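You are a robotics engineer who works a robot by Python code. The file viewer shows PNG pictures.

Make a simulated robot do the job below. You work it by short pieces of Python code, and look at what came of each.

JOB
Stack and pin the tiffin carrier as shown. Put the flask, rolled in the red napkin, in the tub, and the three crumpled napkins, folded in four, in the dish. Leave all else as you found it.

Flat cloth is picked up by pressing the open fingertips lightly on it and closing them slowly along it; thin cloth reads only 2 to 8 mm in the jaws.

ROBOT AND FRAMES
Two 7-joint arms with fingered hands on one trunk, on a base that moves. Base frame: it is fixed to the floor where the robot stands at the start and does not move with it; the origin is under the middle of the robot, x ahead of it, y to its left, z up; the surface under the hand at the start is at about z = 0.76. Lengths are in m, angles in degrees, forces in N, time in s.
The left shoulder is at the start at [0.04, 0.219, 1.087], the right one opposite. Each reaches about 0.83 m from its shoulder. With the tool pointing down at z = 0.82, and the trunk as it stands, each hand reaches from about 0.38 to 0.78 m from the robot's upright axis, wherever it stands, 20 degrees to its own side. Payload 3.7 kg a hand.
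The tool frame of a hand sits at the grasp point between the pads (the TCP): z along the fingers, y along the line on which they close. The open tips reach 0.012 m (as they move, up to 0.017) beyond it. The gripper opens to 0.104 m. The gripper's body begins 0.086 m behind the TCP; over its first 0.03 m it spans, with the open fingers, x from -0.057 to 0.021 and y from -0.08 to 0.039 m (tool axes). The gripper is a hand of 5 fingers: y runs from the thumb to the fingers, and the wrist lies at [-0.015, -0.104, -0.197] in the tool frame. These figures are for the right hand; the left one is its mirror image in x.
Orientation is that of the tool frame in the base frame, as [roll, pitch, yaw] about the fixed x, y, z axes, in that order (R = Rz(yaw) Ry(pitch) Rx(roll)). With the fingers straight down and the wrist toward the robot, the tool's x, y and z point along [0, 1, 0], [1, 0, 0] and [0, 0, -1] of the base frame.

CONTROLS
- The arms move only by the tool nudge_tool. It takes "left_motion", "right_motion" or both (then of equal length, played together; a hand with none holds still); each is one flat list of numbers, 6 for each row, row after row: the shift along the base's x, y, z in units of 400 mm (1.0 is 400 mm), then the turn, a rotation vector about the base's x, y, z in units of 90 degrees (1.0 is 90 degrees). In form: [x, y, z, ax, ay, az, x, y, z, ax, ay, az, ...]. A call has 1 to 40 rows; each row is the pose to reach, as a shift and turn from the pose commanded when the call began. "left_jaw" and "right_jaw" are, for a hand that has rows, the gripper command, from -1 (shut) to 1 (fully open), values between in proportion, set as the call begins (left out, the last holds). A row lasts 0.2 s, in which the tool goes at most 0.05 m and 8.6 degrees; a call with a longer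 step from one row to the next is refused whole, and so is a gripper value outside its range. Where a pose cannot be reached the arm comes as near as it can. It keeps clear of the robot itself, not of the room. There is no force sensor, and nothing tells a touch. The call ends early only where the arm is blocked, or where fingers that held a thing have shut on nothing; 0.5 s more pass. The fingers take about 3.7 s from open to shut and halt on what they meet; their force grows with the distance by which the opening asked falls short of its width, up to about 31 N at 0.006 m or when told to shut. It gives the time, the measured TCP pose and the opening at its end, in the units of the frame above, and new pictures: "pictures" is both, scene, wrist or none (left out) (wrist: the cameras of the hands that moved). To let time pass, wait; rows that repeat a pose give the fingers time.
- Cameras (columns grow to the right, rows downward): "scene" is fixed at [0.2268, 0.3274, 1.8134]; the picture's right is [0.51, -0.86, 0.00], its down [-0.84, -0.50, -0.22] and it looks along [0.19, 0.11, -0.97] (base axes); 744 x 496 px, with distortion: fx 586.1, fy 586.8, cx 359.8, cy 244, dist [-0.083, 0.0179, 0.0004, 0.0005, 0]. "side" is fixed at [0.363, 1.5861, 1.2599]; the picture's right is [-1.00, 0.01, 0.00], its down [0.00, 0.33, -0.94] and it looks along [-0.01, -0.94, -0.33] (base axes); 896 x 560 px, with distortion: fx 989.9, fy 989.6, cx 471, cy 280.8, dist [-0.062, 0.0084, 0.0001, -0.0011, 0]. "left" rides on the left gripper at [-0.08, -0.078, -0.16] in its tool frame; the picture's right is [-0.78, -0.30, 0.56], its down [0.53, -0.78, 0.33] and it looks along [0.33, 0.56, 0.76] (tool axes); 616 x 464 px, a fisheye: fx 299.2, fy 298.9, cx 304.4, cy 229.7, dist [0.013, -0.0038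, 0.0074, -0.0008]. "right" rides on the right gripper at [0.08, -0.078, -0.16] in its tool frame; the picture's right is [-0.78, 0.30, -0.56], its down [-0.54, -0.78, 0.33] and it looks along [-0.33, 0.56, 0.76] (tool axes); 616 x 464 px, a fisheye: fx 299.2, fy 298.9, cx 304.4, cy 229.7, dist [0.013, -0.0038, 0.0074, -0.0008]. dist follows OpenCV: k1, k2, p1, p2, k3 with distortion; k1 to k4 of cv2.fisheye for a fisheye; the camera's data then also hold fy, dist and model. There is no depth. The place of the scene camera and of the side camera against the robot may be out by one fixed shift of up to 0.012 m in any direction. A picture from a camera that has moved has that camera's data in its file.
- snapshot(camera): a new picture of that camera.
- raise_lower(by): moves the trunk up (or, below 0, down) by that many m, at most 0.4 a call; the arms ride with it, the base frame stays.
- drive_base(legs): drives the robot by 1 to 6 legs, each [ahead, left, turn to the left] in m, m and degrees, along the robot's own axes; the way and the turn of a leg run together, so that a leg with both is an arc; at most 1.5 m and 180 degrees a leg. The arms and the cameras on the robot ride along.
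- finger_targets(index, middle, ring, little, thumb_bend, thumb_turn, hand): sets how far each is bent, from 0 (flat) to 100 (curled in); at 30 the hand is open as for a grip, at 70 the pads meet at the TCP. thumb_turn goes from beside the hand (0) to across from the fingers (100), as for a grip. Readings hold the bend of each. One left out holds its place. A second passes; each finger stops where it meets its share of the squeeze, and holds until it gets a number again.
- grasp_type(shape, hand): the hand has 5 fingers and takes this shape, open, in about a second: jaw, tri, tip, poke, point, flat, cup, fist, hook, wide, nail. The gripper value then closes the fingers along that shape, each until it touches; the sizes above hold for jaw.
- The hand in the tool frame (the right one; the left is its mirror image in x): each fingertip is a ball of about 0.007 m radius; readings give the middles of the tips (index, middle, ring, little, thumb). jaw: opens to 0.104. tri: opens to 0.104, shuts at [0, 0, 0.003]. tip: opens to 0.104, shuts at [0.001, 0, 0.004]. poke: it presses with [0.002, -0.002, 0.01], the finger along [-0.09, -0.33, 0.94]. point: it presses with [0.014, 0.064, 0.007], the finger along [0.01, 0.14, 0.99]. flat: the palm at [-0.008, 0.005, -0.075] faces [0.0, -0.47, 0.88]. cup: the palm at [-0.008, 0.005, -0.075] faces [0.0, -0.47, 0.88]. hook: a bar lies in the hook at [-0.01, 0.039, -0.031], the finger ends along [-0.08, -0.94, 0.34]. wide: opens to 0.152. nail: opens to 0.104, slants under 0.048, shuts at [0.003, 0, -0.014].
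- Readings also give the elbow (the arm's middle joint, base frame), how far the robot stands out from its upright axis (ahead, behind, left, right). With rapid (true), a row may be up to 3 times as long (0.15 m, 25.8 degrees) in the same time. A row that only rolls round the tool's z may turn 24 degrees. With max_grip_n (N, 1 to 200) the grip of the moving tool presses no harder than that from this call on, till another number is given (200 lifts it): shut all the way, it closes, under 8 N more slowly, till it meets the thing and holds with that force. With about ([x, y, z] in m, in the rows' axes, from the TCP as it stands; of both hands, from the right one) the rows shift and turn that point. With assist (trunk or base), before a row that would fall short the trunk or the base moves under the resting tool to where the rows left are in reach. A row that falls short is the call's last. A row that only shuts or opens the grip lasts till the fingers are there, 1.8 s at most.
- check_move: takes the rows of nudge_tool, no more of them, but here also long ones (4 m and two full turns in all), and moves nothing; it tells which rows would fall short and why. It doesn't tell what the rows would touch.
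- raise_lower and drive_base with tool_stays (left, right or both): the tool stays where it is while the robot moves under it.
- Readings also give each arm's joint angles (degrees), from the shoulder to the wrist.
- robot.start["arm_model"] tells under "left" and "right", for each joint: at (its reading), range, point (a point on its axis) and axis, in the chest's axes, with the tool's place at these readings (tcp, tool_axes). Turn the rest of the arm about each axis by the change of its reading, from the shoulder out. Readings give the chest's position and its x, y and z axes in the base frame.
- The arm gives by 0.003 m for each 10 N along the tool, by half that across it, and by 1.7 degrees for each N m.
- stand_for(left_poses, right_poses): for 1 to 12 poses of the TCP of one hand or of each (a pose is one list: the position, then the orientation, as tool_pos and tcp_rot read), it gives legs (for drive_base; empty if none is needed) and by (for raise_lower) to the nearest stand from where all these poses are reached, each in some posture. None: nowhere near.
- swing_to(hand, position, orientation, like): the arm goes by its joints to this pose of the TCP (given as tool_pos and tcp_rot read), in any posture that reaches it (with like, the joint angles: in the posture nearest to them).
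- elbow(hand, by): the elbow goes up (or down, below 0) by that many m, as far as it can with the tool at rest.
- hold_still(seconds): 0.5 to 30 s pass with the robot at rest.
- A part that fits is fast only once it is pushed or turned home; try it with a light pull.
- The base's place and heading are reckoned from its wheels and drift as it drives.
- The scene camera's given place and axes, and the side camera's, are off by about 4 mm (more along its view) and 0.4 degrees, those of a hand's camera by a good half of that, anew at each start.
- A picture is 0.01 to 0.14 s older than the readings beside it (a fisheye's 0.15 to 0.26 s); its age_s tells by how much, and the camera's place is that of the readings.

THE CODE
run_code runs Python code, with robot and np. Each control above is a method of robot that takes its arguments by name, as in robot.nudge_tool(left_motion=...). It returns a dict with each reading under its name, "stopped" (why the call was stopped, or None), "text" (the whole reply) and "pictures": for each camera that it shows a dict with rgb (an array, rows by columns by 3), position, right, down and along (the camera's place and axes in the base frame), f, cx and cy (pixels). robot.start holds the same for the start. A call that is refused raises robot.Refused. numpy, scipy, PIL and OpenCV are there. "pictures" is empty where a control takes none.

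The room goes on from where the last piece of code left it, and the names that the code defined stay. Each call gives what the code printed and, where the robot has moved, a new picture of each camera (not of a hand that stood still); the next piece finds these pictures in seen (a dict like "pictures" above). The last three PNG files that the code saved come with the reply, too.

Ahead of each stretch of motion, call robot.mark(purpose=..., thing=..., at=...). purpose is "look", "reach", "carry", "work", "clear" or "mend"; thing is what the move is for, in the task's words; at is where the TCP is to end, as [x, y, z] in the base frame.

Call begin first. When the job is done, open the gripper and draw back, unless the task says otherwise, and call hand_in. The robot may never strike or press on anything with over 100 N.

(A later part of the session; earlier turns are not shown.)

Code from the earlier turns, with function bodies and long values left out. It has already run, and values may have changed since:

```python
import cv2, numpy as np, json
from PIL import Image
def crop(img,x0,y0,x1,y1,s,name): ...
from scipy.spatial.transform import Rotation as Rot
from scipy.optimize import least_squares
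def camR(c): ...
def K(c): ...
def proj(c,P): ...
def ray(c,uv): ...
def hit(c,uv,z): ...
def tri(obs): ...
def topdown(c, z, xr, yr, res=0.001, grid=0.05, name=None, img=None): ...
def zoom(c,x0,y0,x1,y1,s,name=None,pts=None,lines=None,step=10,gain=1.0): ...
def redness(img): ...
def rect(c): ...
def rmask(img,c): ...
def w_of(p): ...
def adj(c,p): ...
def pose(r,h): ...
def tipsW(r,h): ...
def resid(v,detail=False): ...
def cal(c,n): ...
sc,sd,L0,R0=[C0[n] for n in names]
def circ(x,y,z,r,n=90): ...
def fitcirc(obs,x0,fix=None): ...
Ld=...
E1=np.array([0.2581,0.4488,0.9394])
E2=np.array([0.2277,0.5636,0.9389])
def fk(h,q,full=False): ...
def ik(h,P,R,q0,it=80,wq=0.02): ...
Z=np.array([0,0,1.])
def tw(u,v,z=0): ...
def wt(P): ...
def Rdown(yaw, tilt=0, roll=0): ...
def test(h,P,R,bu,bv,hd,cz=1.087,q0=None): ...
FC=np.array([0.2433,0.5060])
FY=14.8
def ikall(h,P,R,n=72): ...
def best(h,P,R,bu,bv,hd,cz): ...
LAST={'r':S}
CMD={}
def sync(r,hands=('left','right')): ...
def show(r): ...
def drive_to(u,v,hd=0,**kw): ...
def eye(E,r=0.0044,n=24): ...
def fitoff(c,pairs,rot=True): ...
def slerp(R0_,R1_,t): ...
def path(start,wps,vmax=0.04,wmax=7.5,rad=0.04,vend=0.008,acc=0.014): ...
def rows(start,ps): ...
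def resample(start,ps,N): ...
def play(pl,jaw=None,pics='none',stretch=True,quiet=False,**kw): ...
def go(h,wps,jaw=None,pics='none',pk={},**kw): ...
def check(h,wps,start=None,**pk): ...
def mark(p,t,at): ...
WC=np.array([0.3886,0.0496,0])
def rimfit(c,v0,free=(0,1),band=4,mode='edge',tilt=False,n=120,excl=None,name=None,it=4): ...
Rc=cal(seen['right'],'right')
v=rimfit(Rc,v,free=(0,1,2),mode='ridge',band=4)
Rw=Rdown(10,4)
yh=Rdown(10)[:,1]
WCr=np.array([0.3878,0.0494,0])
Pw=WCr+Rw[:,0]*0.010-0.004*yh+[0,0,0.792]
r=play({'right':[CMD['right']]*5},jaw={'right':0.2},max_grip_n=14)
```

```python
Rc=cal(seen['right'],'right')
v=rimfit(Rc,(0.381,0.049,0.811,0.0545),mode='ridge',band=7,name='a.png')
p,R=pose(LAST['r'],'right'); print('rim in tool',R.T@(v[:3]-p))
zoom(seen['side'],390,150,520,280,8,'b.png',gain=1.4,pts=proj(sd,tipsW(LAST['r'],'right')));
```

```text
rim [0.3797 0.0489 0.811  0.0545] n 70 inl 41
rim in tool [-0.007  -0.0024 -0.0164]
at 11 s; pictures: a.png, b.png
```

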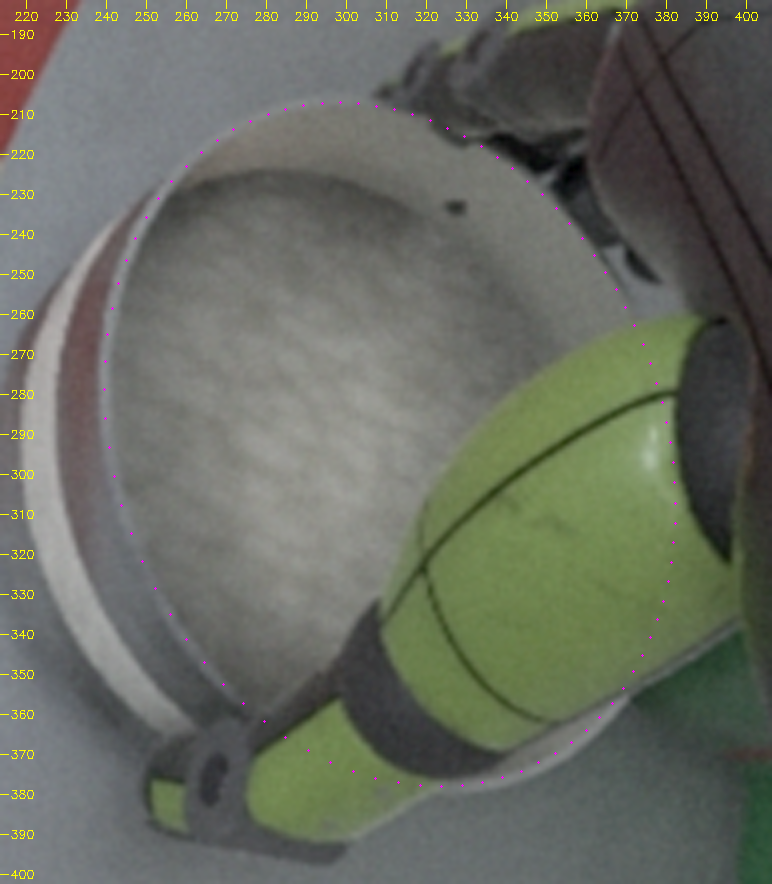

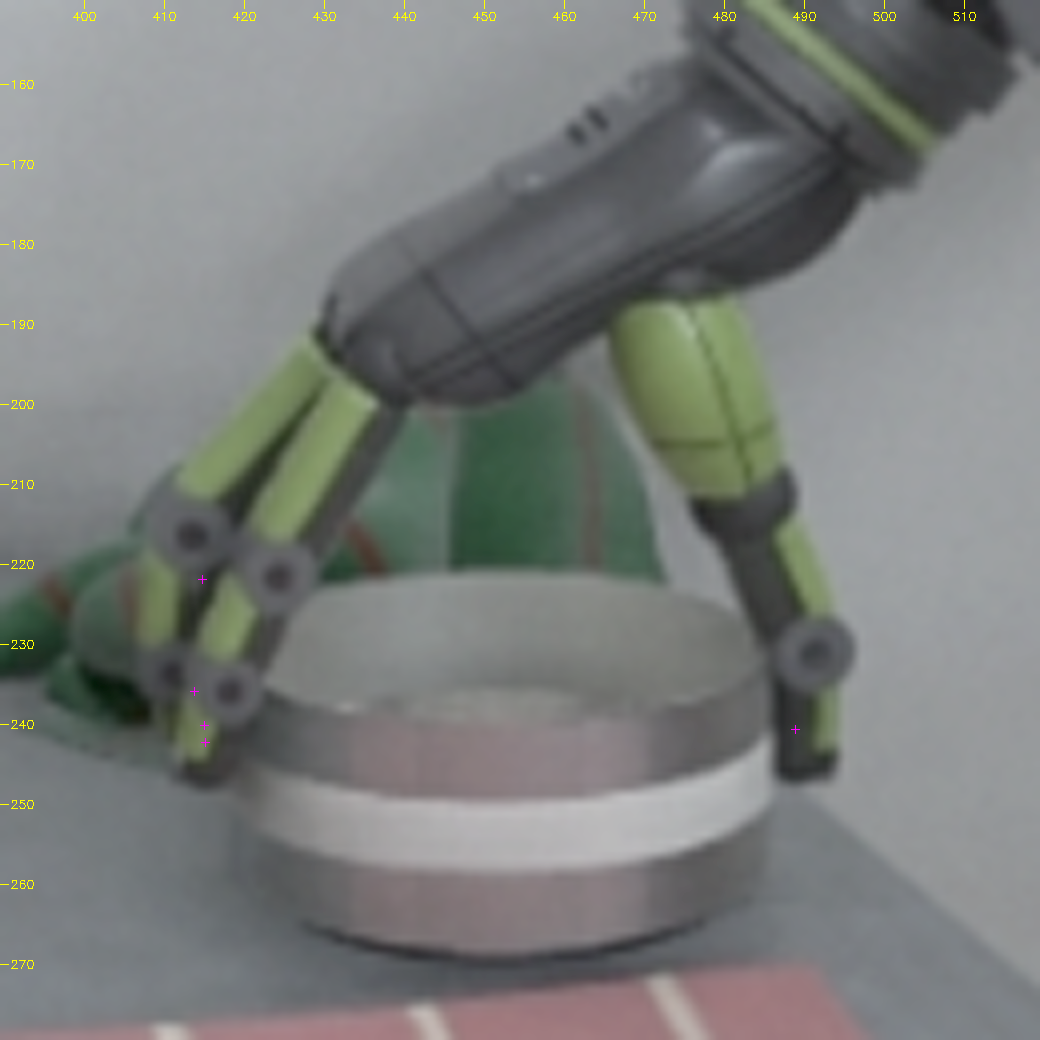

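```python
mark('carry','white tin',[*FC,0.80])
r=go('right',[(CMD['right'][0]+[-0.003,0.008,0.07],None,0.025)],pics='both')
print(r['right_fingertips'])
def rim3(c,P0_,R0_,r=0.0545,band=5,name=None,cams=None):
    """rim with tilt; several cameras; returns centre and normal"""
    cams=cams or [c]; x=np.zeros(5); n=120; a=np.linspace(0,2*np.pi,n,endpoint=False); base=np.stack([r*np.cos(a),r*np.sin(a),0*a],1)
    def model(x): return P0_+x[:3]+base@(Rot.from_rotvec([x[3],x[4],0]).as_matrix()@R0_).T
    for k in range(5):
        data=[]
        for cc in cams:
            g=cv2.GaussianBlur(cc['rgb'].astype(np.float32),(0,0),0.6).mean(-1); b=band if k<2 else 3
            q=proj(cc,model(x)); t=np.roll(q,-1,0)-np.roll(q,1,0); nr=np.c_[t[:,1],-t[:,0]]; nr/=np.linalg.norm(nr,axis=1,keepdims=True)
            ss=np.arange(-b-1.5,b+1.51,0.25); M=(q[:,None,:]+ss[None,:,None]*nr[:,None,:]).astype(np.float32)
            I=cv2.remap(g,M[...,0],M[...,1],cv2.INTER_LINEAR); s_=np.zeros_like(I); s_[:,6:-6]=I[:,6:-6]-np.maximum(I[:,:-12],I[:,12:])
            j=s_.argmax(1); ok=s_.max(1)>2.5; data.append((cc,q+ss[j][:,None]*nr,nr,ok))
        f=lambda x:np.concatenate([(((proj(cc,model(x))-pts)*nr).sum(1))[ok] for cc,pts,nr,ok in data])
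        s=least_squares(f,x,loss='cauchy',f_scale=0.5,x_scale=[.001]*3+[.01]*2); x=s.x
    Cn=P0_+x[:3]; nn=(Rot.from_rotvec([x[3],x[4],0]).as_matrix()@R0_)[:,2]
    print('rim',Cn,'normal',nn,'tilt %.1f'%np.degrees(np.arccos(nn[2])),'n',len(s.fun),'inl',(np.abs(s.fun)<0.7).sum())
    if name:
        q=proj(cams[0],model(x)); a_=q.min(0)-25; b_=q.max(0)+25; zoom(cams[0],a_[0],a_[1],b_[0],b_[1],int(800/(b_-a_).max()),name,lines=[q],gain=1.3)
    return Cn,nn
Rc=cal(r['pictures']['right'],'right'); p,R=pose(r,'right')
Cn,nn=rim3(Rc,p+R@[-0.007,-0.0024,-0.0164],np.eye(3),name='a.png'); print(R.T@(Cn-p))
s2=cal(r['pictures']['side'],'side'); q=proj(s2,Cn)
zoom(s2,q[0]-65,q[1]-60,q[0]+65,q[1]+60,7,'b.png',gain=1.4,lines=[proj(s2,circ(*Cn,0.055))]);
```

```text
t=12.7 stopped=None base=[-0.1551, 0.3398, 18.3] chest z=1.087
  left [0.0241, 0.8716, 1.0345] [-180.0, 0.1, 107.9] w=0.1037 jaw q [-16, 76, 60, 119, 86, -99, 17] elbow(uvz) [-0.01  0.9   1.03]
  right [0.3789, 0.064, 0.8632] [176.0, -0.4, 99.9] w=0.1110 wide q [57, 96, -66, 121, 59, -48, 47] elbow(uvz) [-0.01 -0.16  1.1 ]
[[0.0062, 0.0596, 0.002], [-0.0108, 0.0578, 0.0037], [-0.0272, 0.0561, 0.0011], [-0.0425, 0.0547, -0.0184], [0.0004, -0.0618, -0.0008]]
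rim [0.3758 0.0567 0.8797] normal [ 0.0328 -0.0138  0.9994] tilt 2.0 n 62 inl 57
[-0.0066 -0.0031 -0.0168]
Traceback (most recent call last):
  File "code19", line 26, in <module>
    s2=cal(r['pictures']['side'],'side'); q=proj(s2,Cn)
           ~~~~~~~~~~~~~^^^^^^^^
KeyError: 'side'
at 13 s; pictures: scene, right, side, a.png
```

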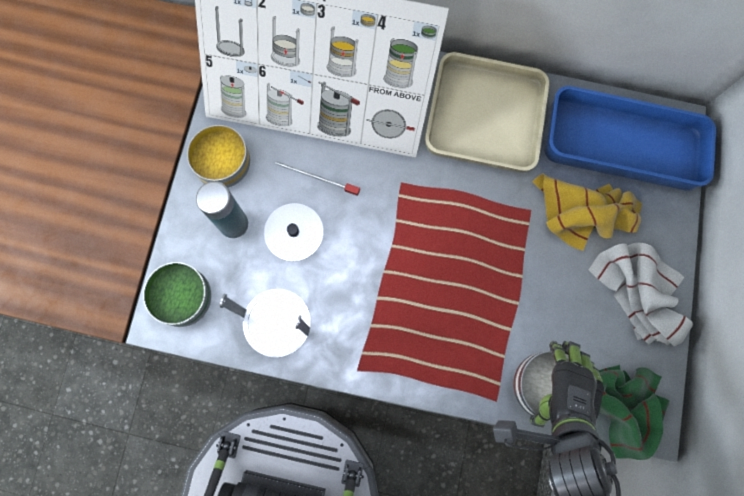

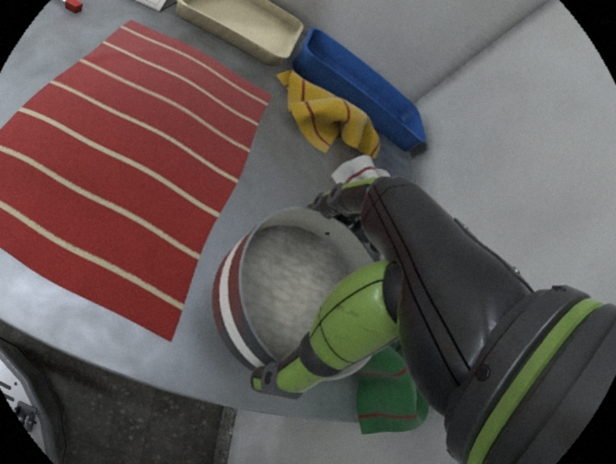

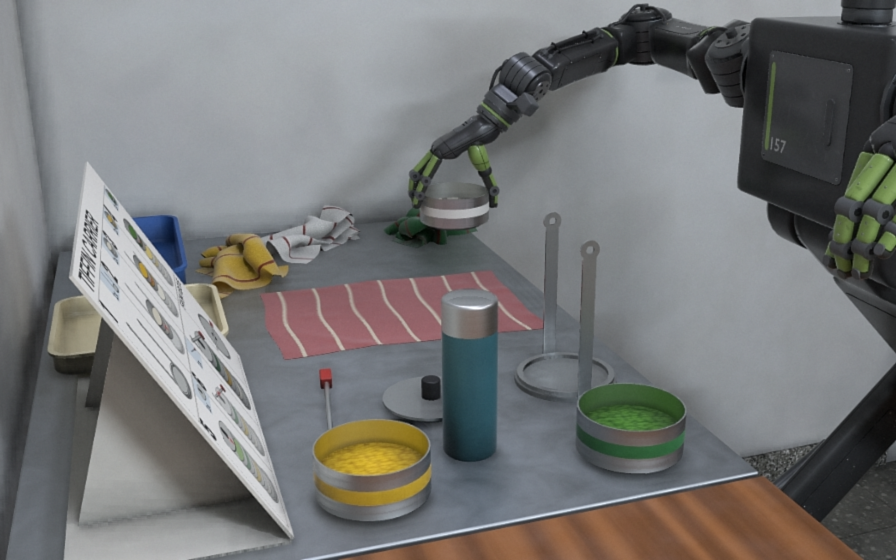

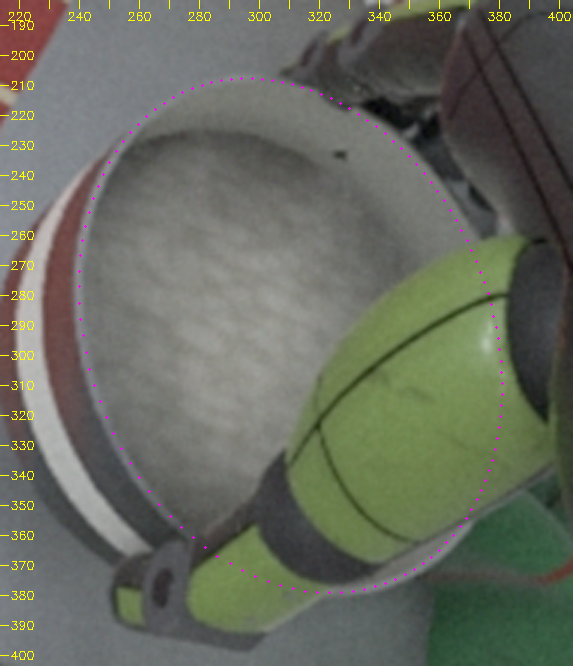

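```python
def snap(n): 
    c=robot.snapshot(camera=n)['pictures'][n]; return cal(c,n)
TinT=np.array([-0.0067,-0.0029,-0.0166])
Rf=Rdown(FY,4); Pf=np.r_[FC,1.018]-Rf@TinT
r=go('right',[(tw(0.385,0.2,1.0),Rdown(13,4)),(Pf,Rf)],pk=dict(rad=0.08,vmax=0.035))
```

```text
t=16.9 stopped=None base=[-0.1551, 0.3398, 18.3] chest z=1.087
  left [0.0248, 0.8736, 1.0336] [-180.0, 0.2, 107.9] w=0.1037 jaw q [-16, 76, 60, 120, 86, -99, 17] elbow(uvz) [-0.01  0.9   1.03]
  right [0.2456, 0.5121, 1.0024] [175.8, 0.0, 104.7] w=0.1110 wide q [107, 12, -86, 110, 67, -99, 99] elbow(uvz) [0.3  0.11 1.18]
at 17 s; pictures: scene, right, side
```

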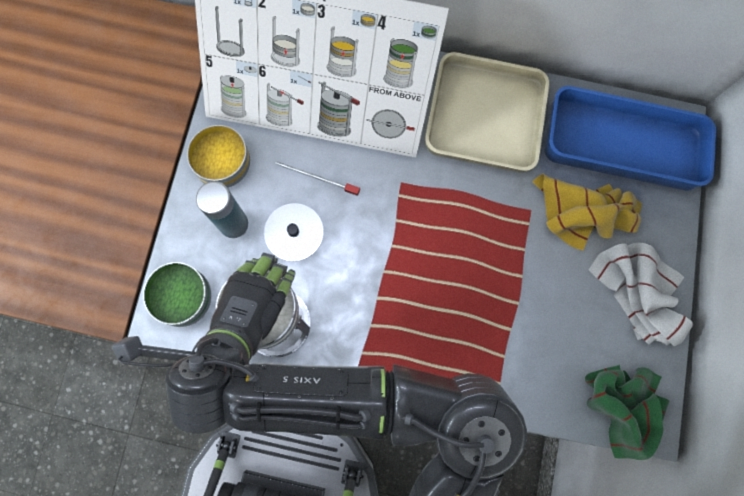

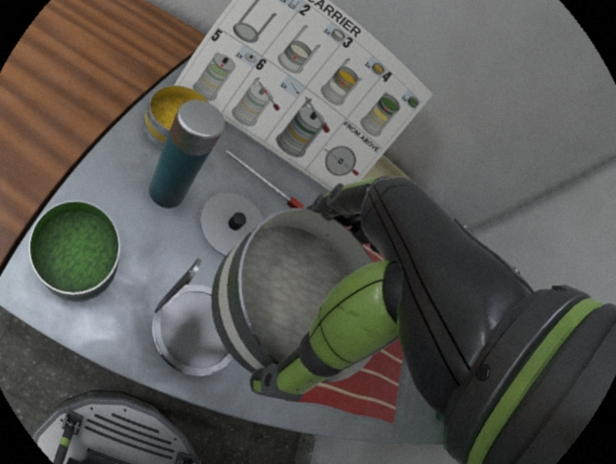

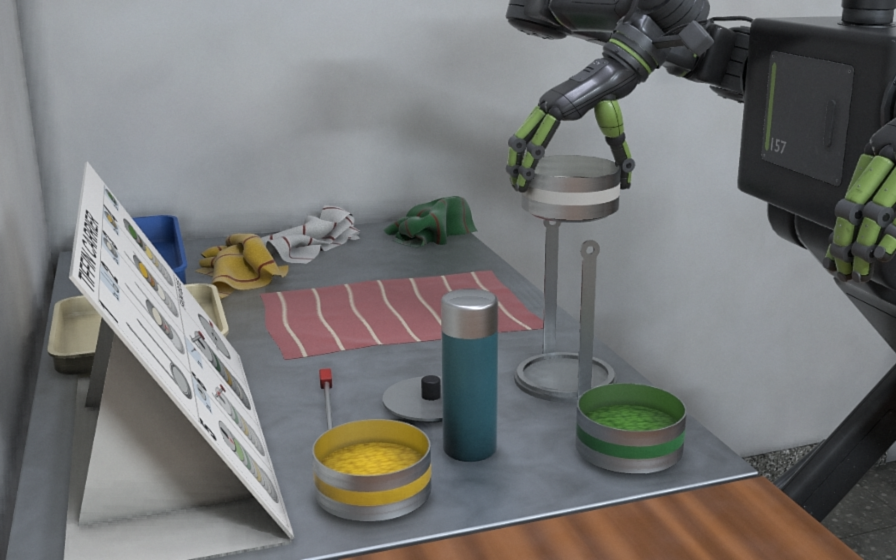

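```python
Rc=cal(seen['right'],'right'); s2=cal(seen['side'],'side'); c2=cal(seen['scene'],'scene'); p,R=pose(LAST['r'],'right')
Cn,nn=rim3(Rc,p+R@TinT,np.eye(3)); print(R.T@(Cn-p))
def framemod(d=np.zeros(3),e1=None,e2=None):
    e1=(E1 if e1 is None else e1)+d; e2=(E2 if e2 is None else e2)+d
    dd=np.array([np.cos(np.radians(FY)),np.sin(np.radians(FY)),0]); m=[eye(e1,0.0105,40),eye(e2,0.0105,40),circ(*((e1+e2)/2)[:2],0.7697,0.0596)]
    for e in(e1,e2):
        for s in(-1,1): m.append(e+s*0.0072*dd+np.outer(np.linspace(-0.17,-0.008,30),Z))
    return m
zoom(Rc,130,190,390,400,4.5,'a.png',gain=1.3,lines=[proj(Rc,m) for m in framemod()+[circ(*Cn,0.0545),circ(*Ld[0])]])
zoom(s2,500,130,640,270,7,'b.png',gain=1.4,lines=[proj(s2,circ(*Cn,0.055)),proj(s2,circ(*(Cn-[0,0,0.046]),0.055))])
zoom(c2,220,250,330,370,8,'c.png',gain=1.0,lines=[proj(c2,m) for m in framemod()+[circ(*Cn,0.0545)]]);
```

```text
rim [0.2424 0.5039 1.0189] normal [ 0.0067 -0.0022  1.    ] tilt 0.4 n 58 inl 43
[-0.0071 -0.0039 -0.0168]
at 17 s; pictures: a.png, b.png, c.png
```

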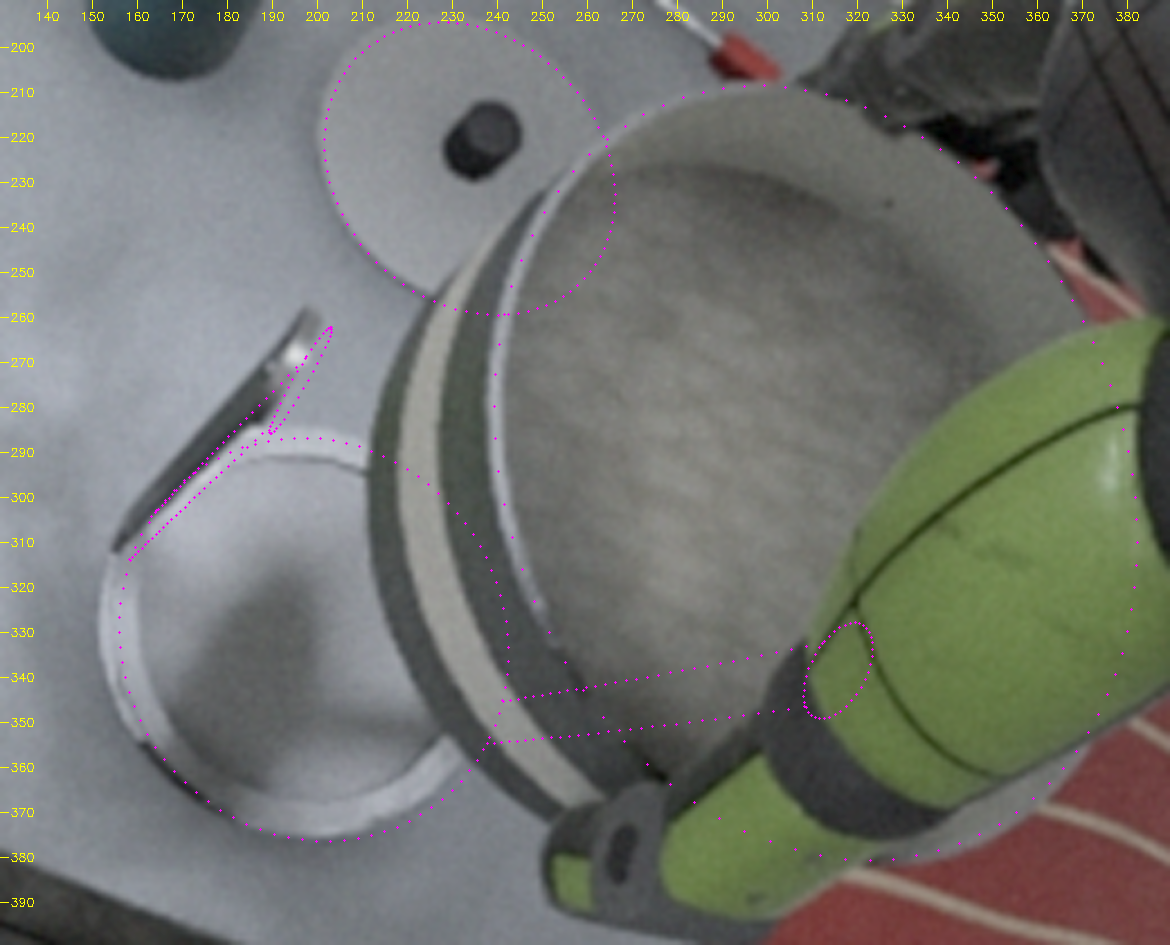

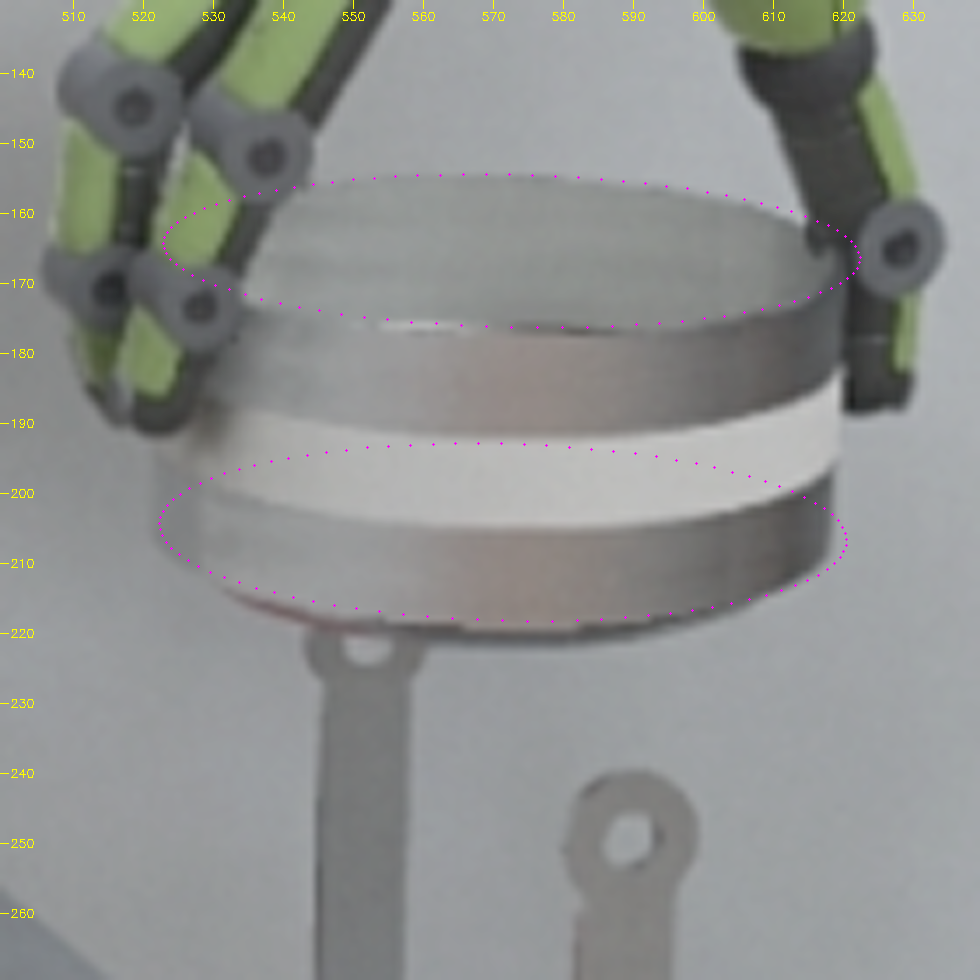

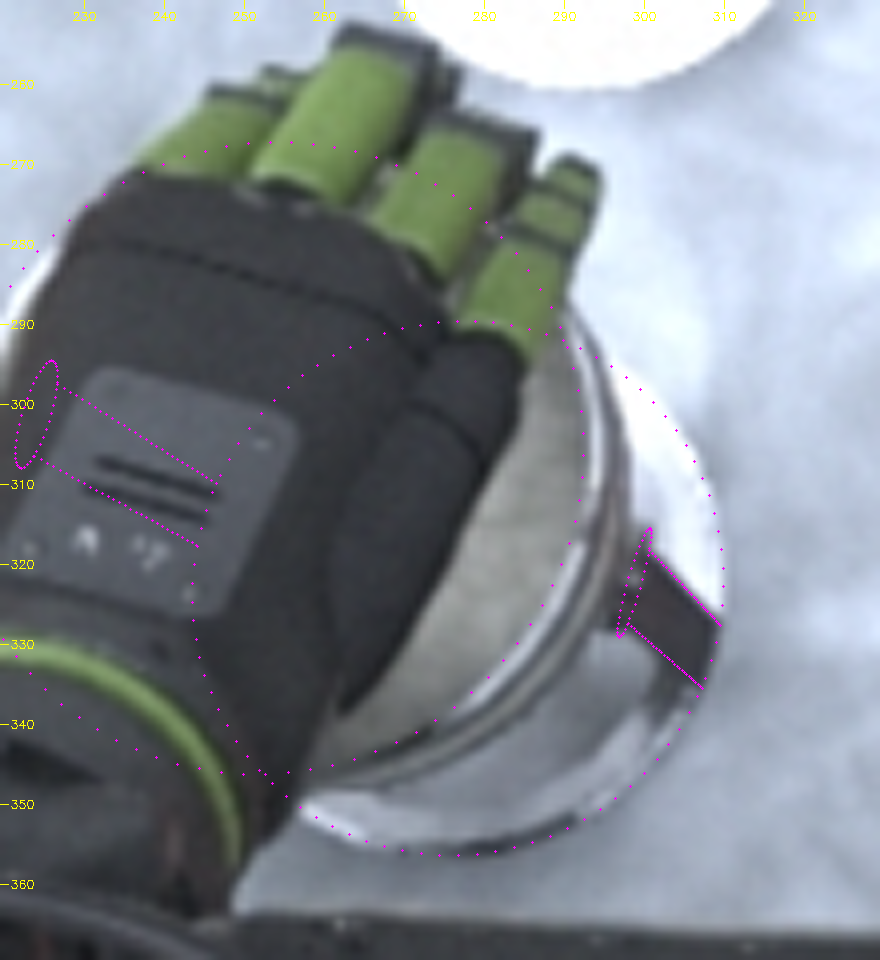

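```python
HIST=[]
def keep(): HIST.append((LAST['r'],{n:cal(c,n) for n,c in seen.items()}))
keep()
print(fitcirc([(c2,[(294.2,306),(291.3,320),(285.5,331.5),(279,338.3)]),(s2,[(619.0,175),(572,176.5),(570,154.3)])],(0.243,0.503,1.018,0.0545),fix={3:0.0545}))
def edgefit(c,pts3,free=(0,1),band=6,it=4):
    """shift a list of polylines so that they lie on picture edges"""
    g=cv2.GaussianBlur(c['rgb'].astype(np.float32),(0,0),0.7); d=np.zeros(3); Pn=np.vstack(pts3)
    for k in range(it):
        qs=[proj(c,m+d) for m in pts3]; t=np.vstack([np.gradient(q,axis=0) for q in qs]); q=np.vstack(qs); nr=np.c_[t[:,1],-t[:,0]]; nr/=np.linalg.norm(nr,axis=1,keepdims=True)+1e-9
        b=band if k<2 else 2.5; ss=np.arange(-b,b+.01,0.25); M=(q[:,None,:]+ss[None,:,None]*nr[:,None,:]).astype(np.float32)
        gr=np.linalg.norm(np.gradient(cv2.remap(g,M[...,0],M[...,1],cv2.INTER_LINEAR),axis=1),axis=-1); j=gr.argmax(1); ok=(gr.max(1)>1.5)&(j>1)&(j<len(ss)-2); pts=q+ss[j][:,None]*nr
        def f(x):
            e=d.copy(); e[list(free)]=x; return (((proj(c,Pn+e)-pts)*nr).sum(1))[ok]
        s=least_squares(f,d[list(free)],loss='cauchy',f_scale=0.5,x_scale=0.001); d[list(free)]=s.x
    print('shift mm',np.round(d*1000,1),'n',ok.sum(),'inl',(np.abs(s.fun)<0.7).sum()); return d
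print(hit(Rc,(193.5,270.5),0.939),E2)
print(fitcirc([(Rc,[(151.2,330),(198,375.5),(225,366.5),(200,284.0),(157,349)])],(0.243,0.506,0.7697,0.0596),fix={2:0.7697,3:0.0596}))
```

```text
(array([0.239 , 0.5014, 1.0169, 0.0545]), array([-1.4, -0. ,  0.3,  0.7, -2.3,  0.8, -1.4]))
[0.2281 0.567  0.939 ] [0.2277 0.5636 0.9389]
(array([0.241 , 0.5116, 0.7697, 0.0596]), array([-0.7, -0.5, -1.2, -1.6, -0.1]))
at 17 s; pictures: none, as the robot has not moved
```

```python
P=CMD['right'][0]+[0,0.005,0]
r=go('right',[(P+[0,0,-0.008],None,0.006,0.003),(P+[0,0,-0.035],None,0.009),(P+[0,0,-0.178],None,0.025)])
def lookframe(h,TinT,name='a.png'):
    Rc=snap(h); s2=snap('side'); c2=snap('scene'); p,R=pose(LAST['r'],h)
    Cn,nn=rim3(Rc,p+R@TinT,np.eye(3)); print('in tool',R.T@(Cn-p))
    a=zoom(Rc,140,170,470,440,3.5,gain=1.3,lines=[proj(Rc,m) for m in framemod()+[circ(*Cn,0.0545)]]); Image.fromarray(a).save('a.png')
    q=proj(s2,Cn); zoom(s2,500,q[1]-50,640,q[1]+95,7,'b.png',gain=1.4,lines=[proj(s2,circ(*Cn,0.0545)),proj(s2,circ(*(Cn-[0,0,0.046]),0.0545))]+[proj(s2,m) for m in framemod()])
    zoom(c2,210,260,330,370,8,'c.png',lines=[proj(c2,m) for m in framemod()+[circ(*Cn,0.0545)]])
    return Cn,Rc,s2,c2
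Cn,Rc,s2,c2=lookframe('right',TinT)
```

```text
t=19.7 stopped=None base=[-0.1551, 0.3398, 18.3] chest z=1.087
  left [0.0249, 0.8735, 1.0336] [-180.0, 0.2, 107.9] w=0.1037 jaw q [-16, 76, 60, 120, 86, -99, 17] elbow(uvz) [-0.01  0.9   1.03]
  right [0.2459, 0.5164, 0.8246] [176.0, -0.2, 104.7] w=0.1110 wide q [90, 10, -104, 111, 45, -90, 110] elbow(uvz) [0.32 0.12 1.08]
rim [0.2445 0.5071 0.8384] normal [-0.0397  0.0027  0.9992] tilt 2.3 n 46 inl 32
in tool [-0.0086 -0.0027 -0.014 ]
at 20 s; pictures: scene, right, side, a.png, b.png, c.png
```

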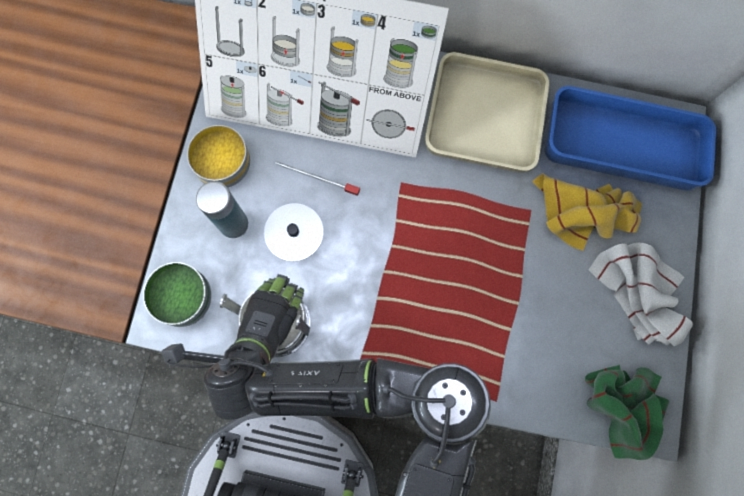

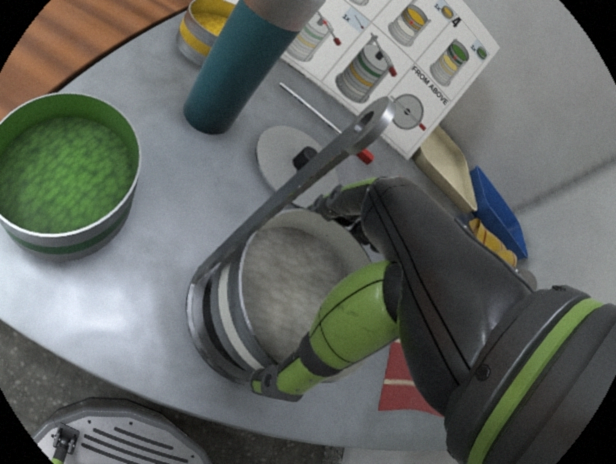

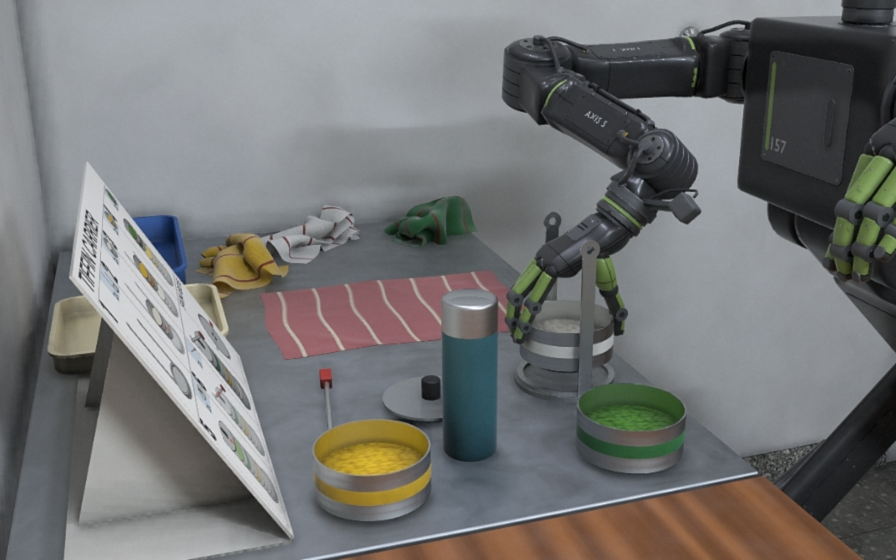

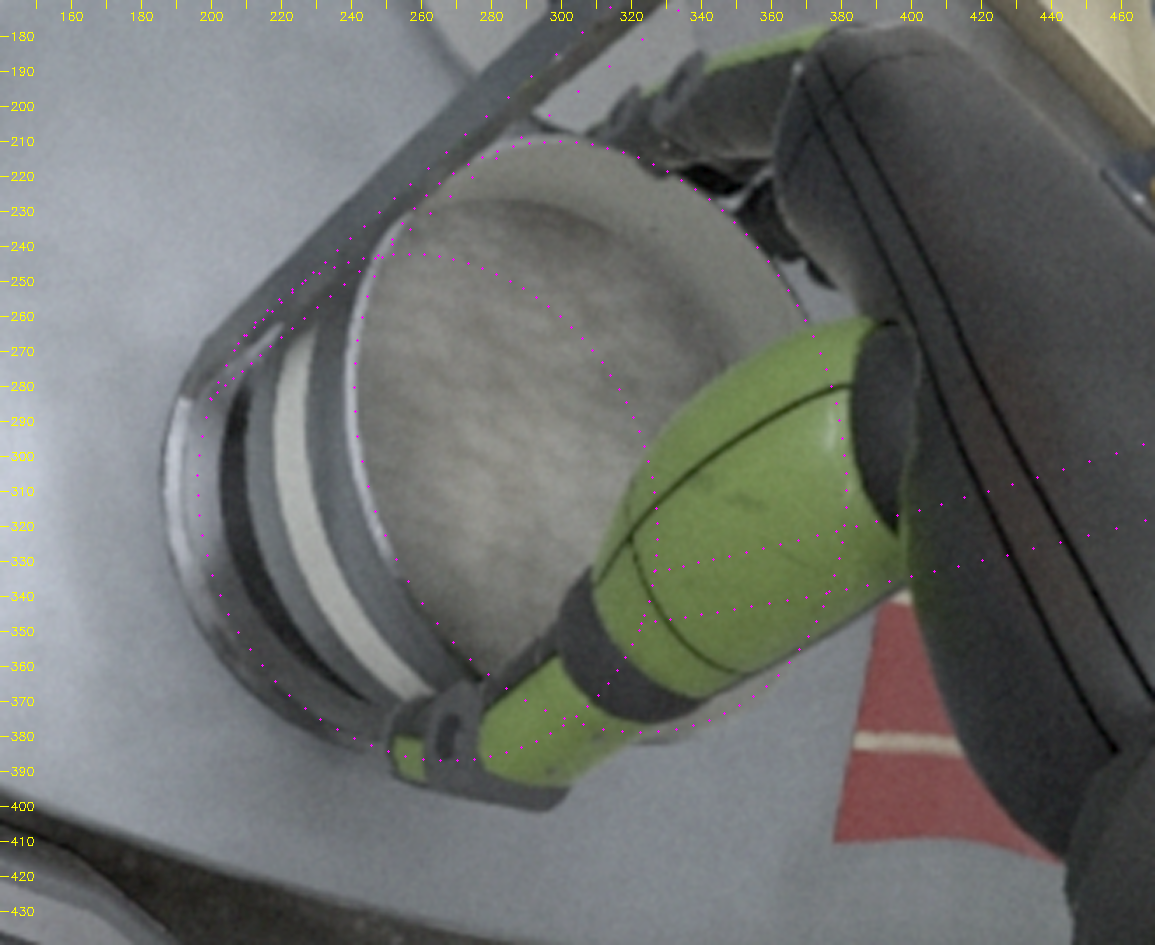

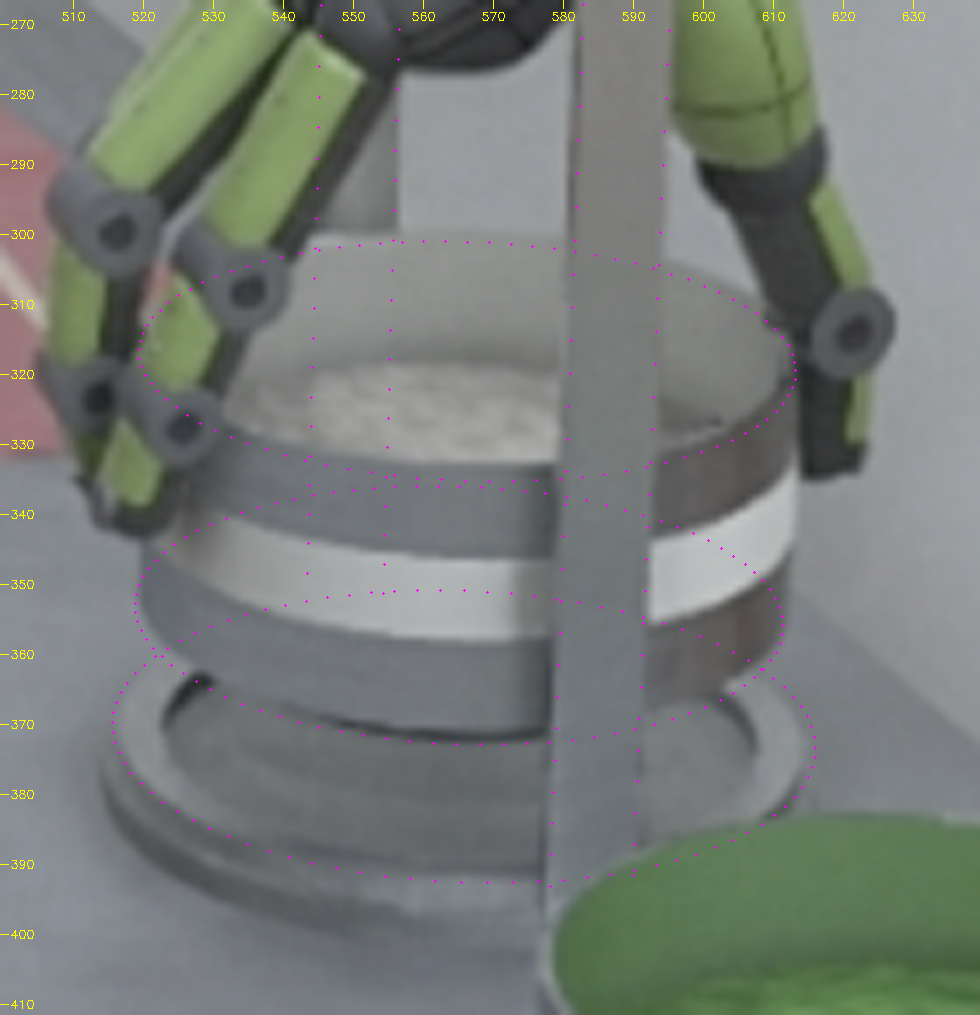

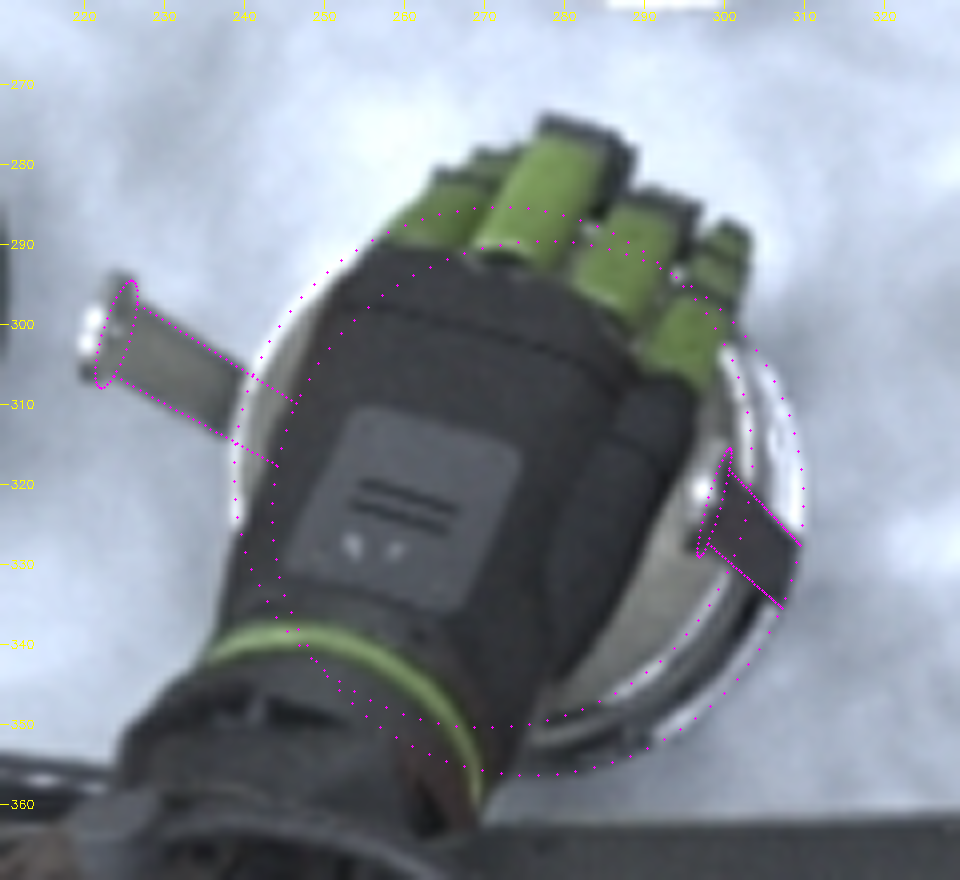

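```python
r=go('right',[(CMD['right'][0]+[0.0004,0,-0.027],None,0.008)],pk=dict(vend=0.003))
print(CMD['right'][0])
s2=snap('side'); zoom(s2,500,290,640,410,7,'b.png',gain=1.4,lines=[proj(s2,circ(*FC,0.816,0.0545))]);
```

```text
t=20.9 stopped=None base=[-0.1551, 0.3398, 18.3] chest z=1.087
  left [0.0243, 0.8733, 1.0334] [-180.0, 0.2, 107.9] w=0.1037 jaw q [-16, 76, 60, 120, 86, -99, 17] elbow(uvz) [-0.01  0.9   1.03]
  right [0.246, 0.5168, 0.8003] [175.7, -0.3, 104.7] w=0.1110 wide q [87, 9, -106, 110, 42, -89, 111] elbow(uvz) [0.32 0.12 1.07]
[0.2459 0.5185 0.7966]
at 21 s; pictures: scene, right, side, b.png
```

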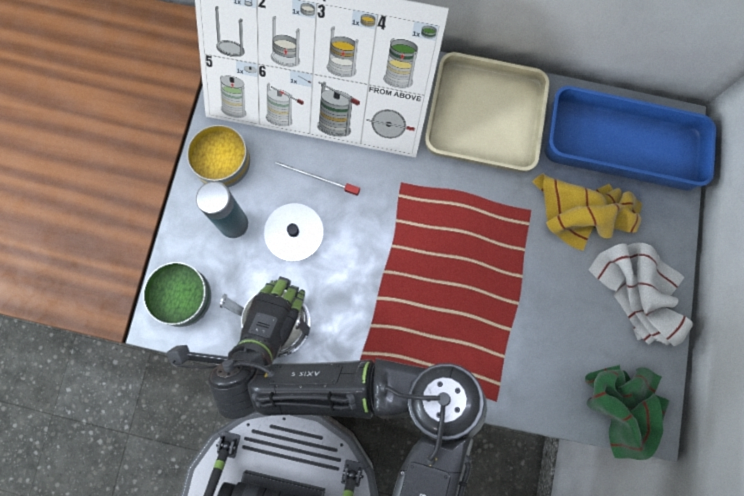

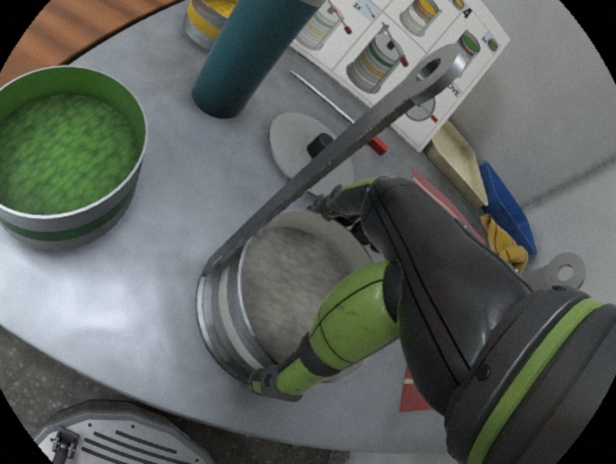

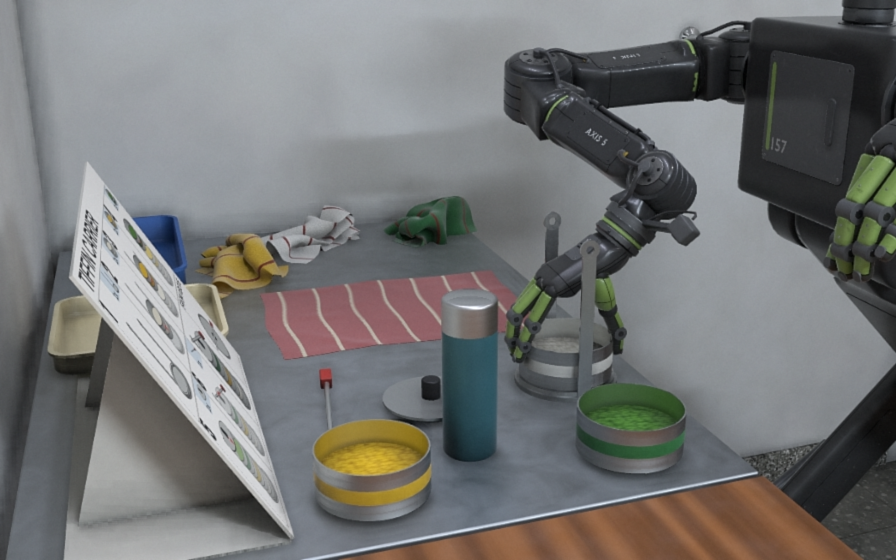

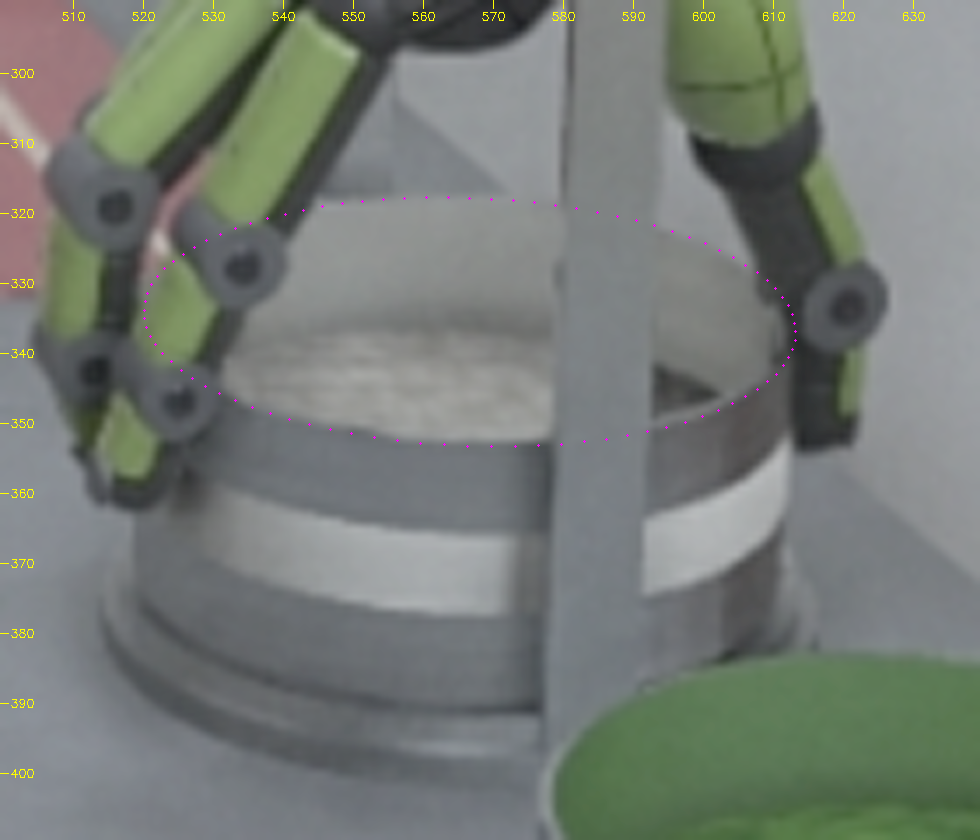

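```python
print('card',wt(tri([(sc,(205.5,116.5)),(sd,(291,537))])[0]),wt(tri([(sc,(448.5,8)),(sd,(88,162))])[0]))
mark('clear','white tin',tw(0.48,0.12,1.0))
P=CMD['right'][0]
play({'right':[(P+[0,0,0.001*k],CMD['right'][1]) for k in (1,2,3,4)]},jaw={'right':0.8},quiet=True)
P=CMD['right'][0]
r=go('right',[(P+[0,0.001,0.18],None,0.035),(tw(0.42,0.28,1.01),None),(tw(0.50,0.10,0.97),Rdown(12))],pk=dict(rad=0.025),quiet=True)
YC=np.array([0.451,0.7618,0]); Ry=Rdown(10,4); Py=YC-0.008*Ry[:,0]+0.001*Rdown(10)[:,1]+[0,0,0.794]
mark('reach','yellow tin',Py)
r=robot.grasp_type(shape='wide',hand='left'); LAST['r']=r
r=go('left',[(Py+[-0.08,0.05,0.21],Rdown(11,3)),(Py+[0,0,0.15],Ry),(Py+[0,0,0.07],Ry)],jaw=0.9,pk=dict(rad=0.05))
```

```text
card [0.7544 0.6372 0.7658] [0.9016 0.2172 1.0237]
!! None {'left': np.float64(0.1150272307219249)}

t=30.2 stopped=None base=[-0.1551, 0.3398, 18.3] chest z=1.087
  left [0.417, 0.7745, 0.9712] [176.4, -0.3, 100.4] w=0.1440 wide q [-66, 147, 60, 67, 97, -46, 27] elbow(uvz) [0.26 0.75 1.19]
  right [0.4434, 0.2499, 0.9706] [179.8, -0.2, 102.0] w=0.1398 wide q [100, 58, -88, 105, 68, -77, 55] elbow(uvz) [ 0.18 -0.11  1.12]
Traceback (most recent call last):
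  File "code25", line 11, in <module>
    r=go('left',[(Py+[-0.08,0.05,0.21],Rdown(11,3)),(Py+[0,0,0.15],Ry),(Py+[0,0,0.07],Ry)],jaw=0.9,pk=dict(rad=0.05))
  File "code14", line 67, in go
    return play({h:path(CMD[h],wps,**pk)},jaw={h:jaw},pics=pics,**kw)
  File "code14", line 63, in play
    print('!!',r['stopped'],err); print(r['text'].split('time_s')[0]); sync(r,pl.keys()); show(r); raise RuntimeError('stopped')
                                                                                                   ^^^^^^^^^^^^^^^^^^^^^^^^^^^^^
RuntimeError: stopped
at 30 s; pictures: scene, right, left, side
```

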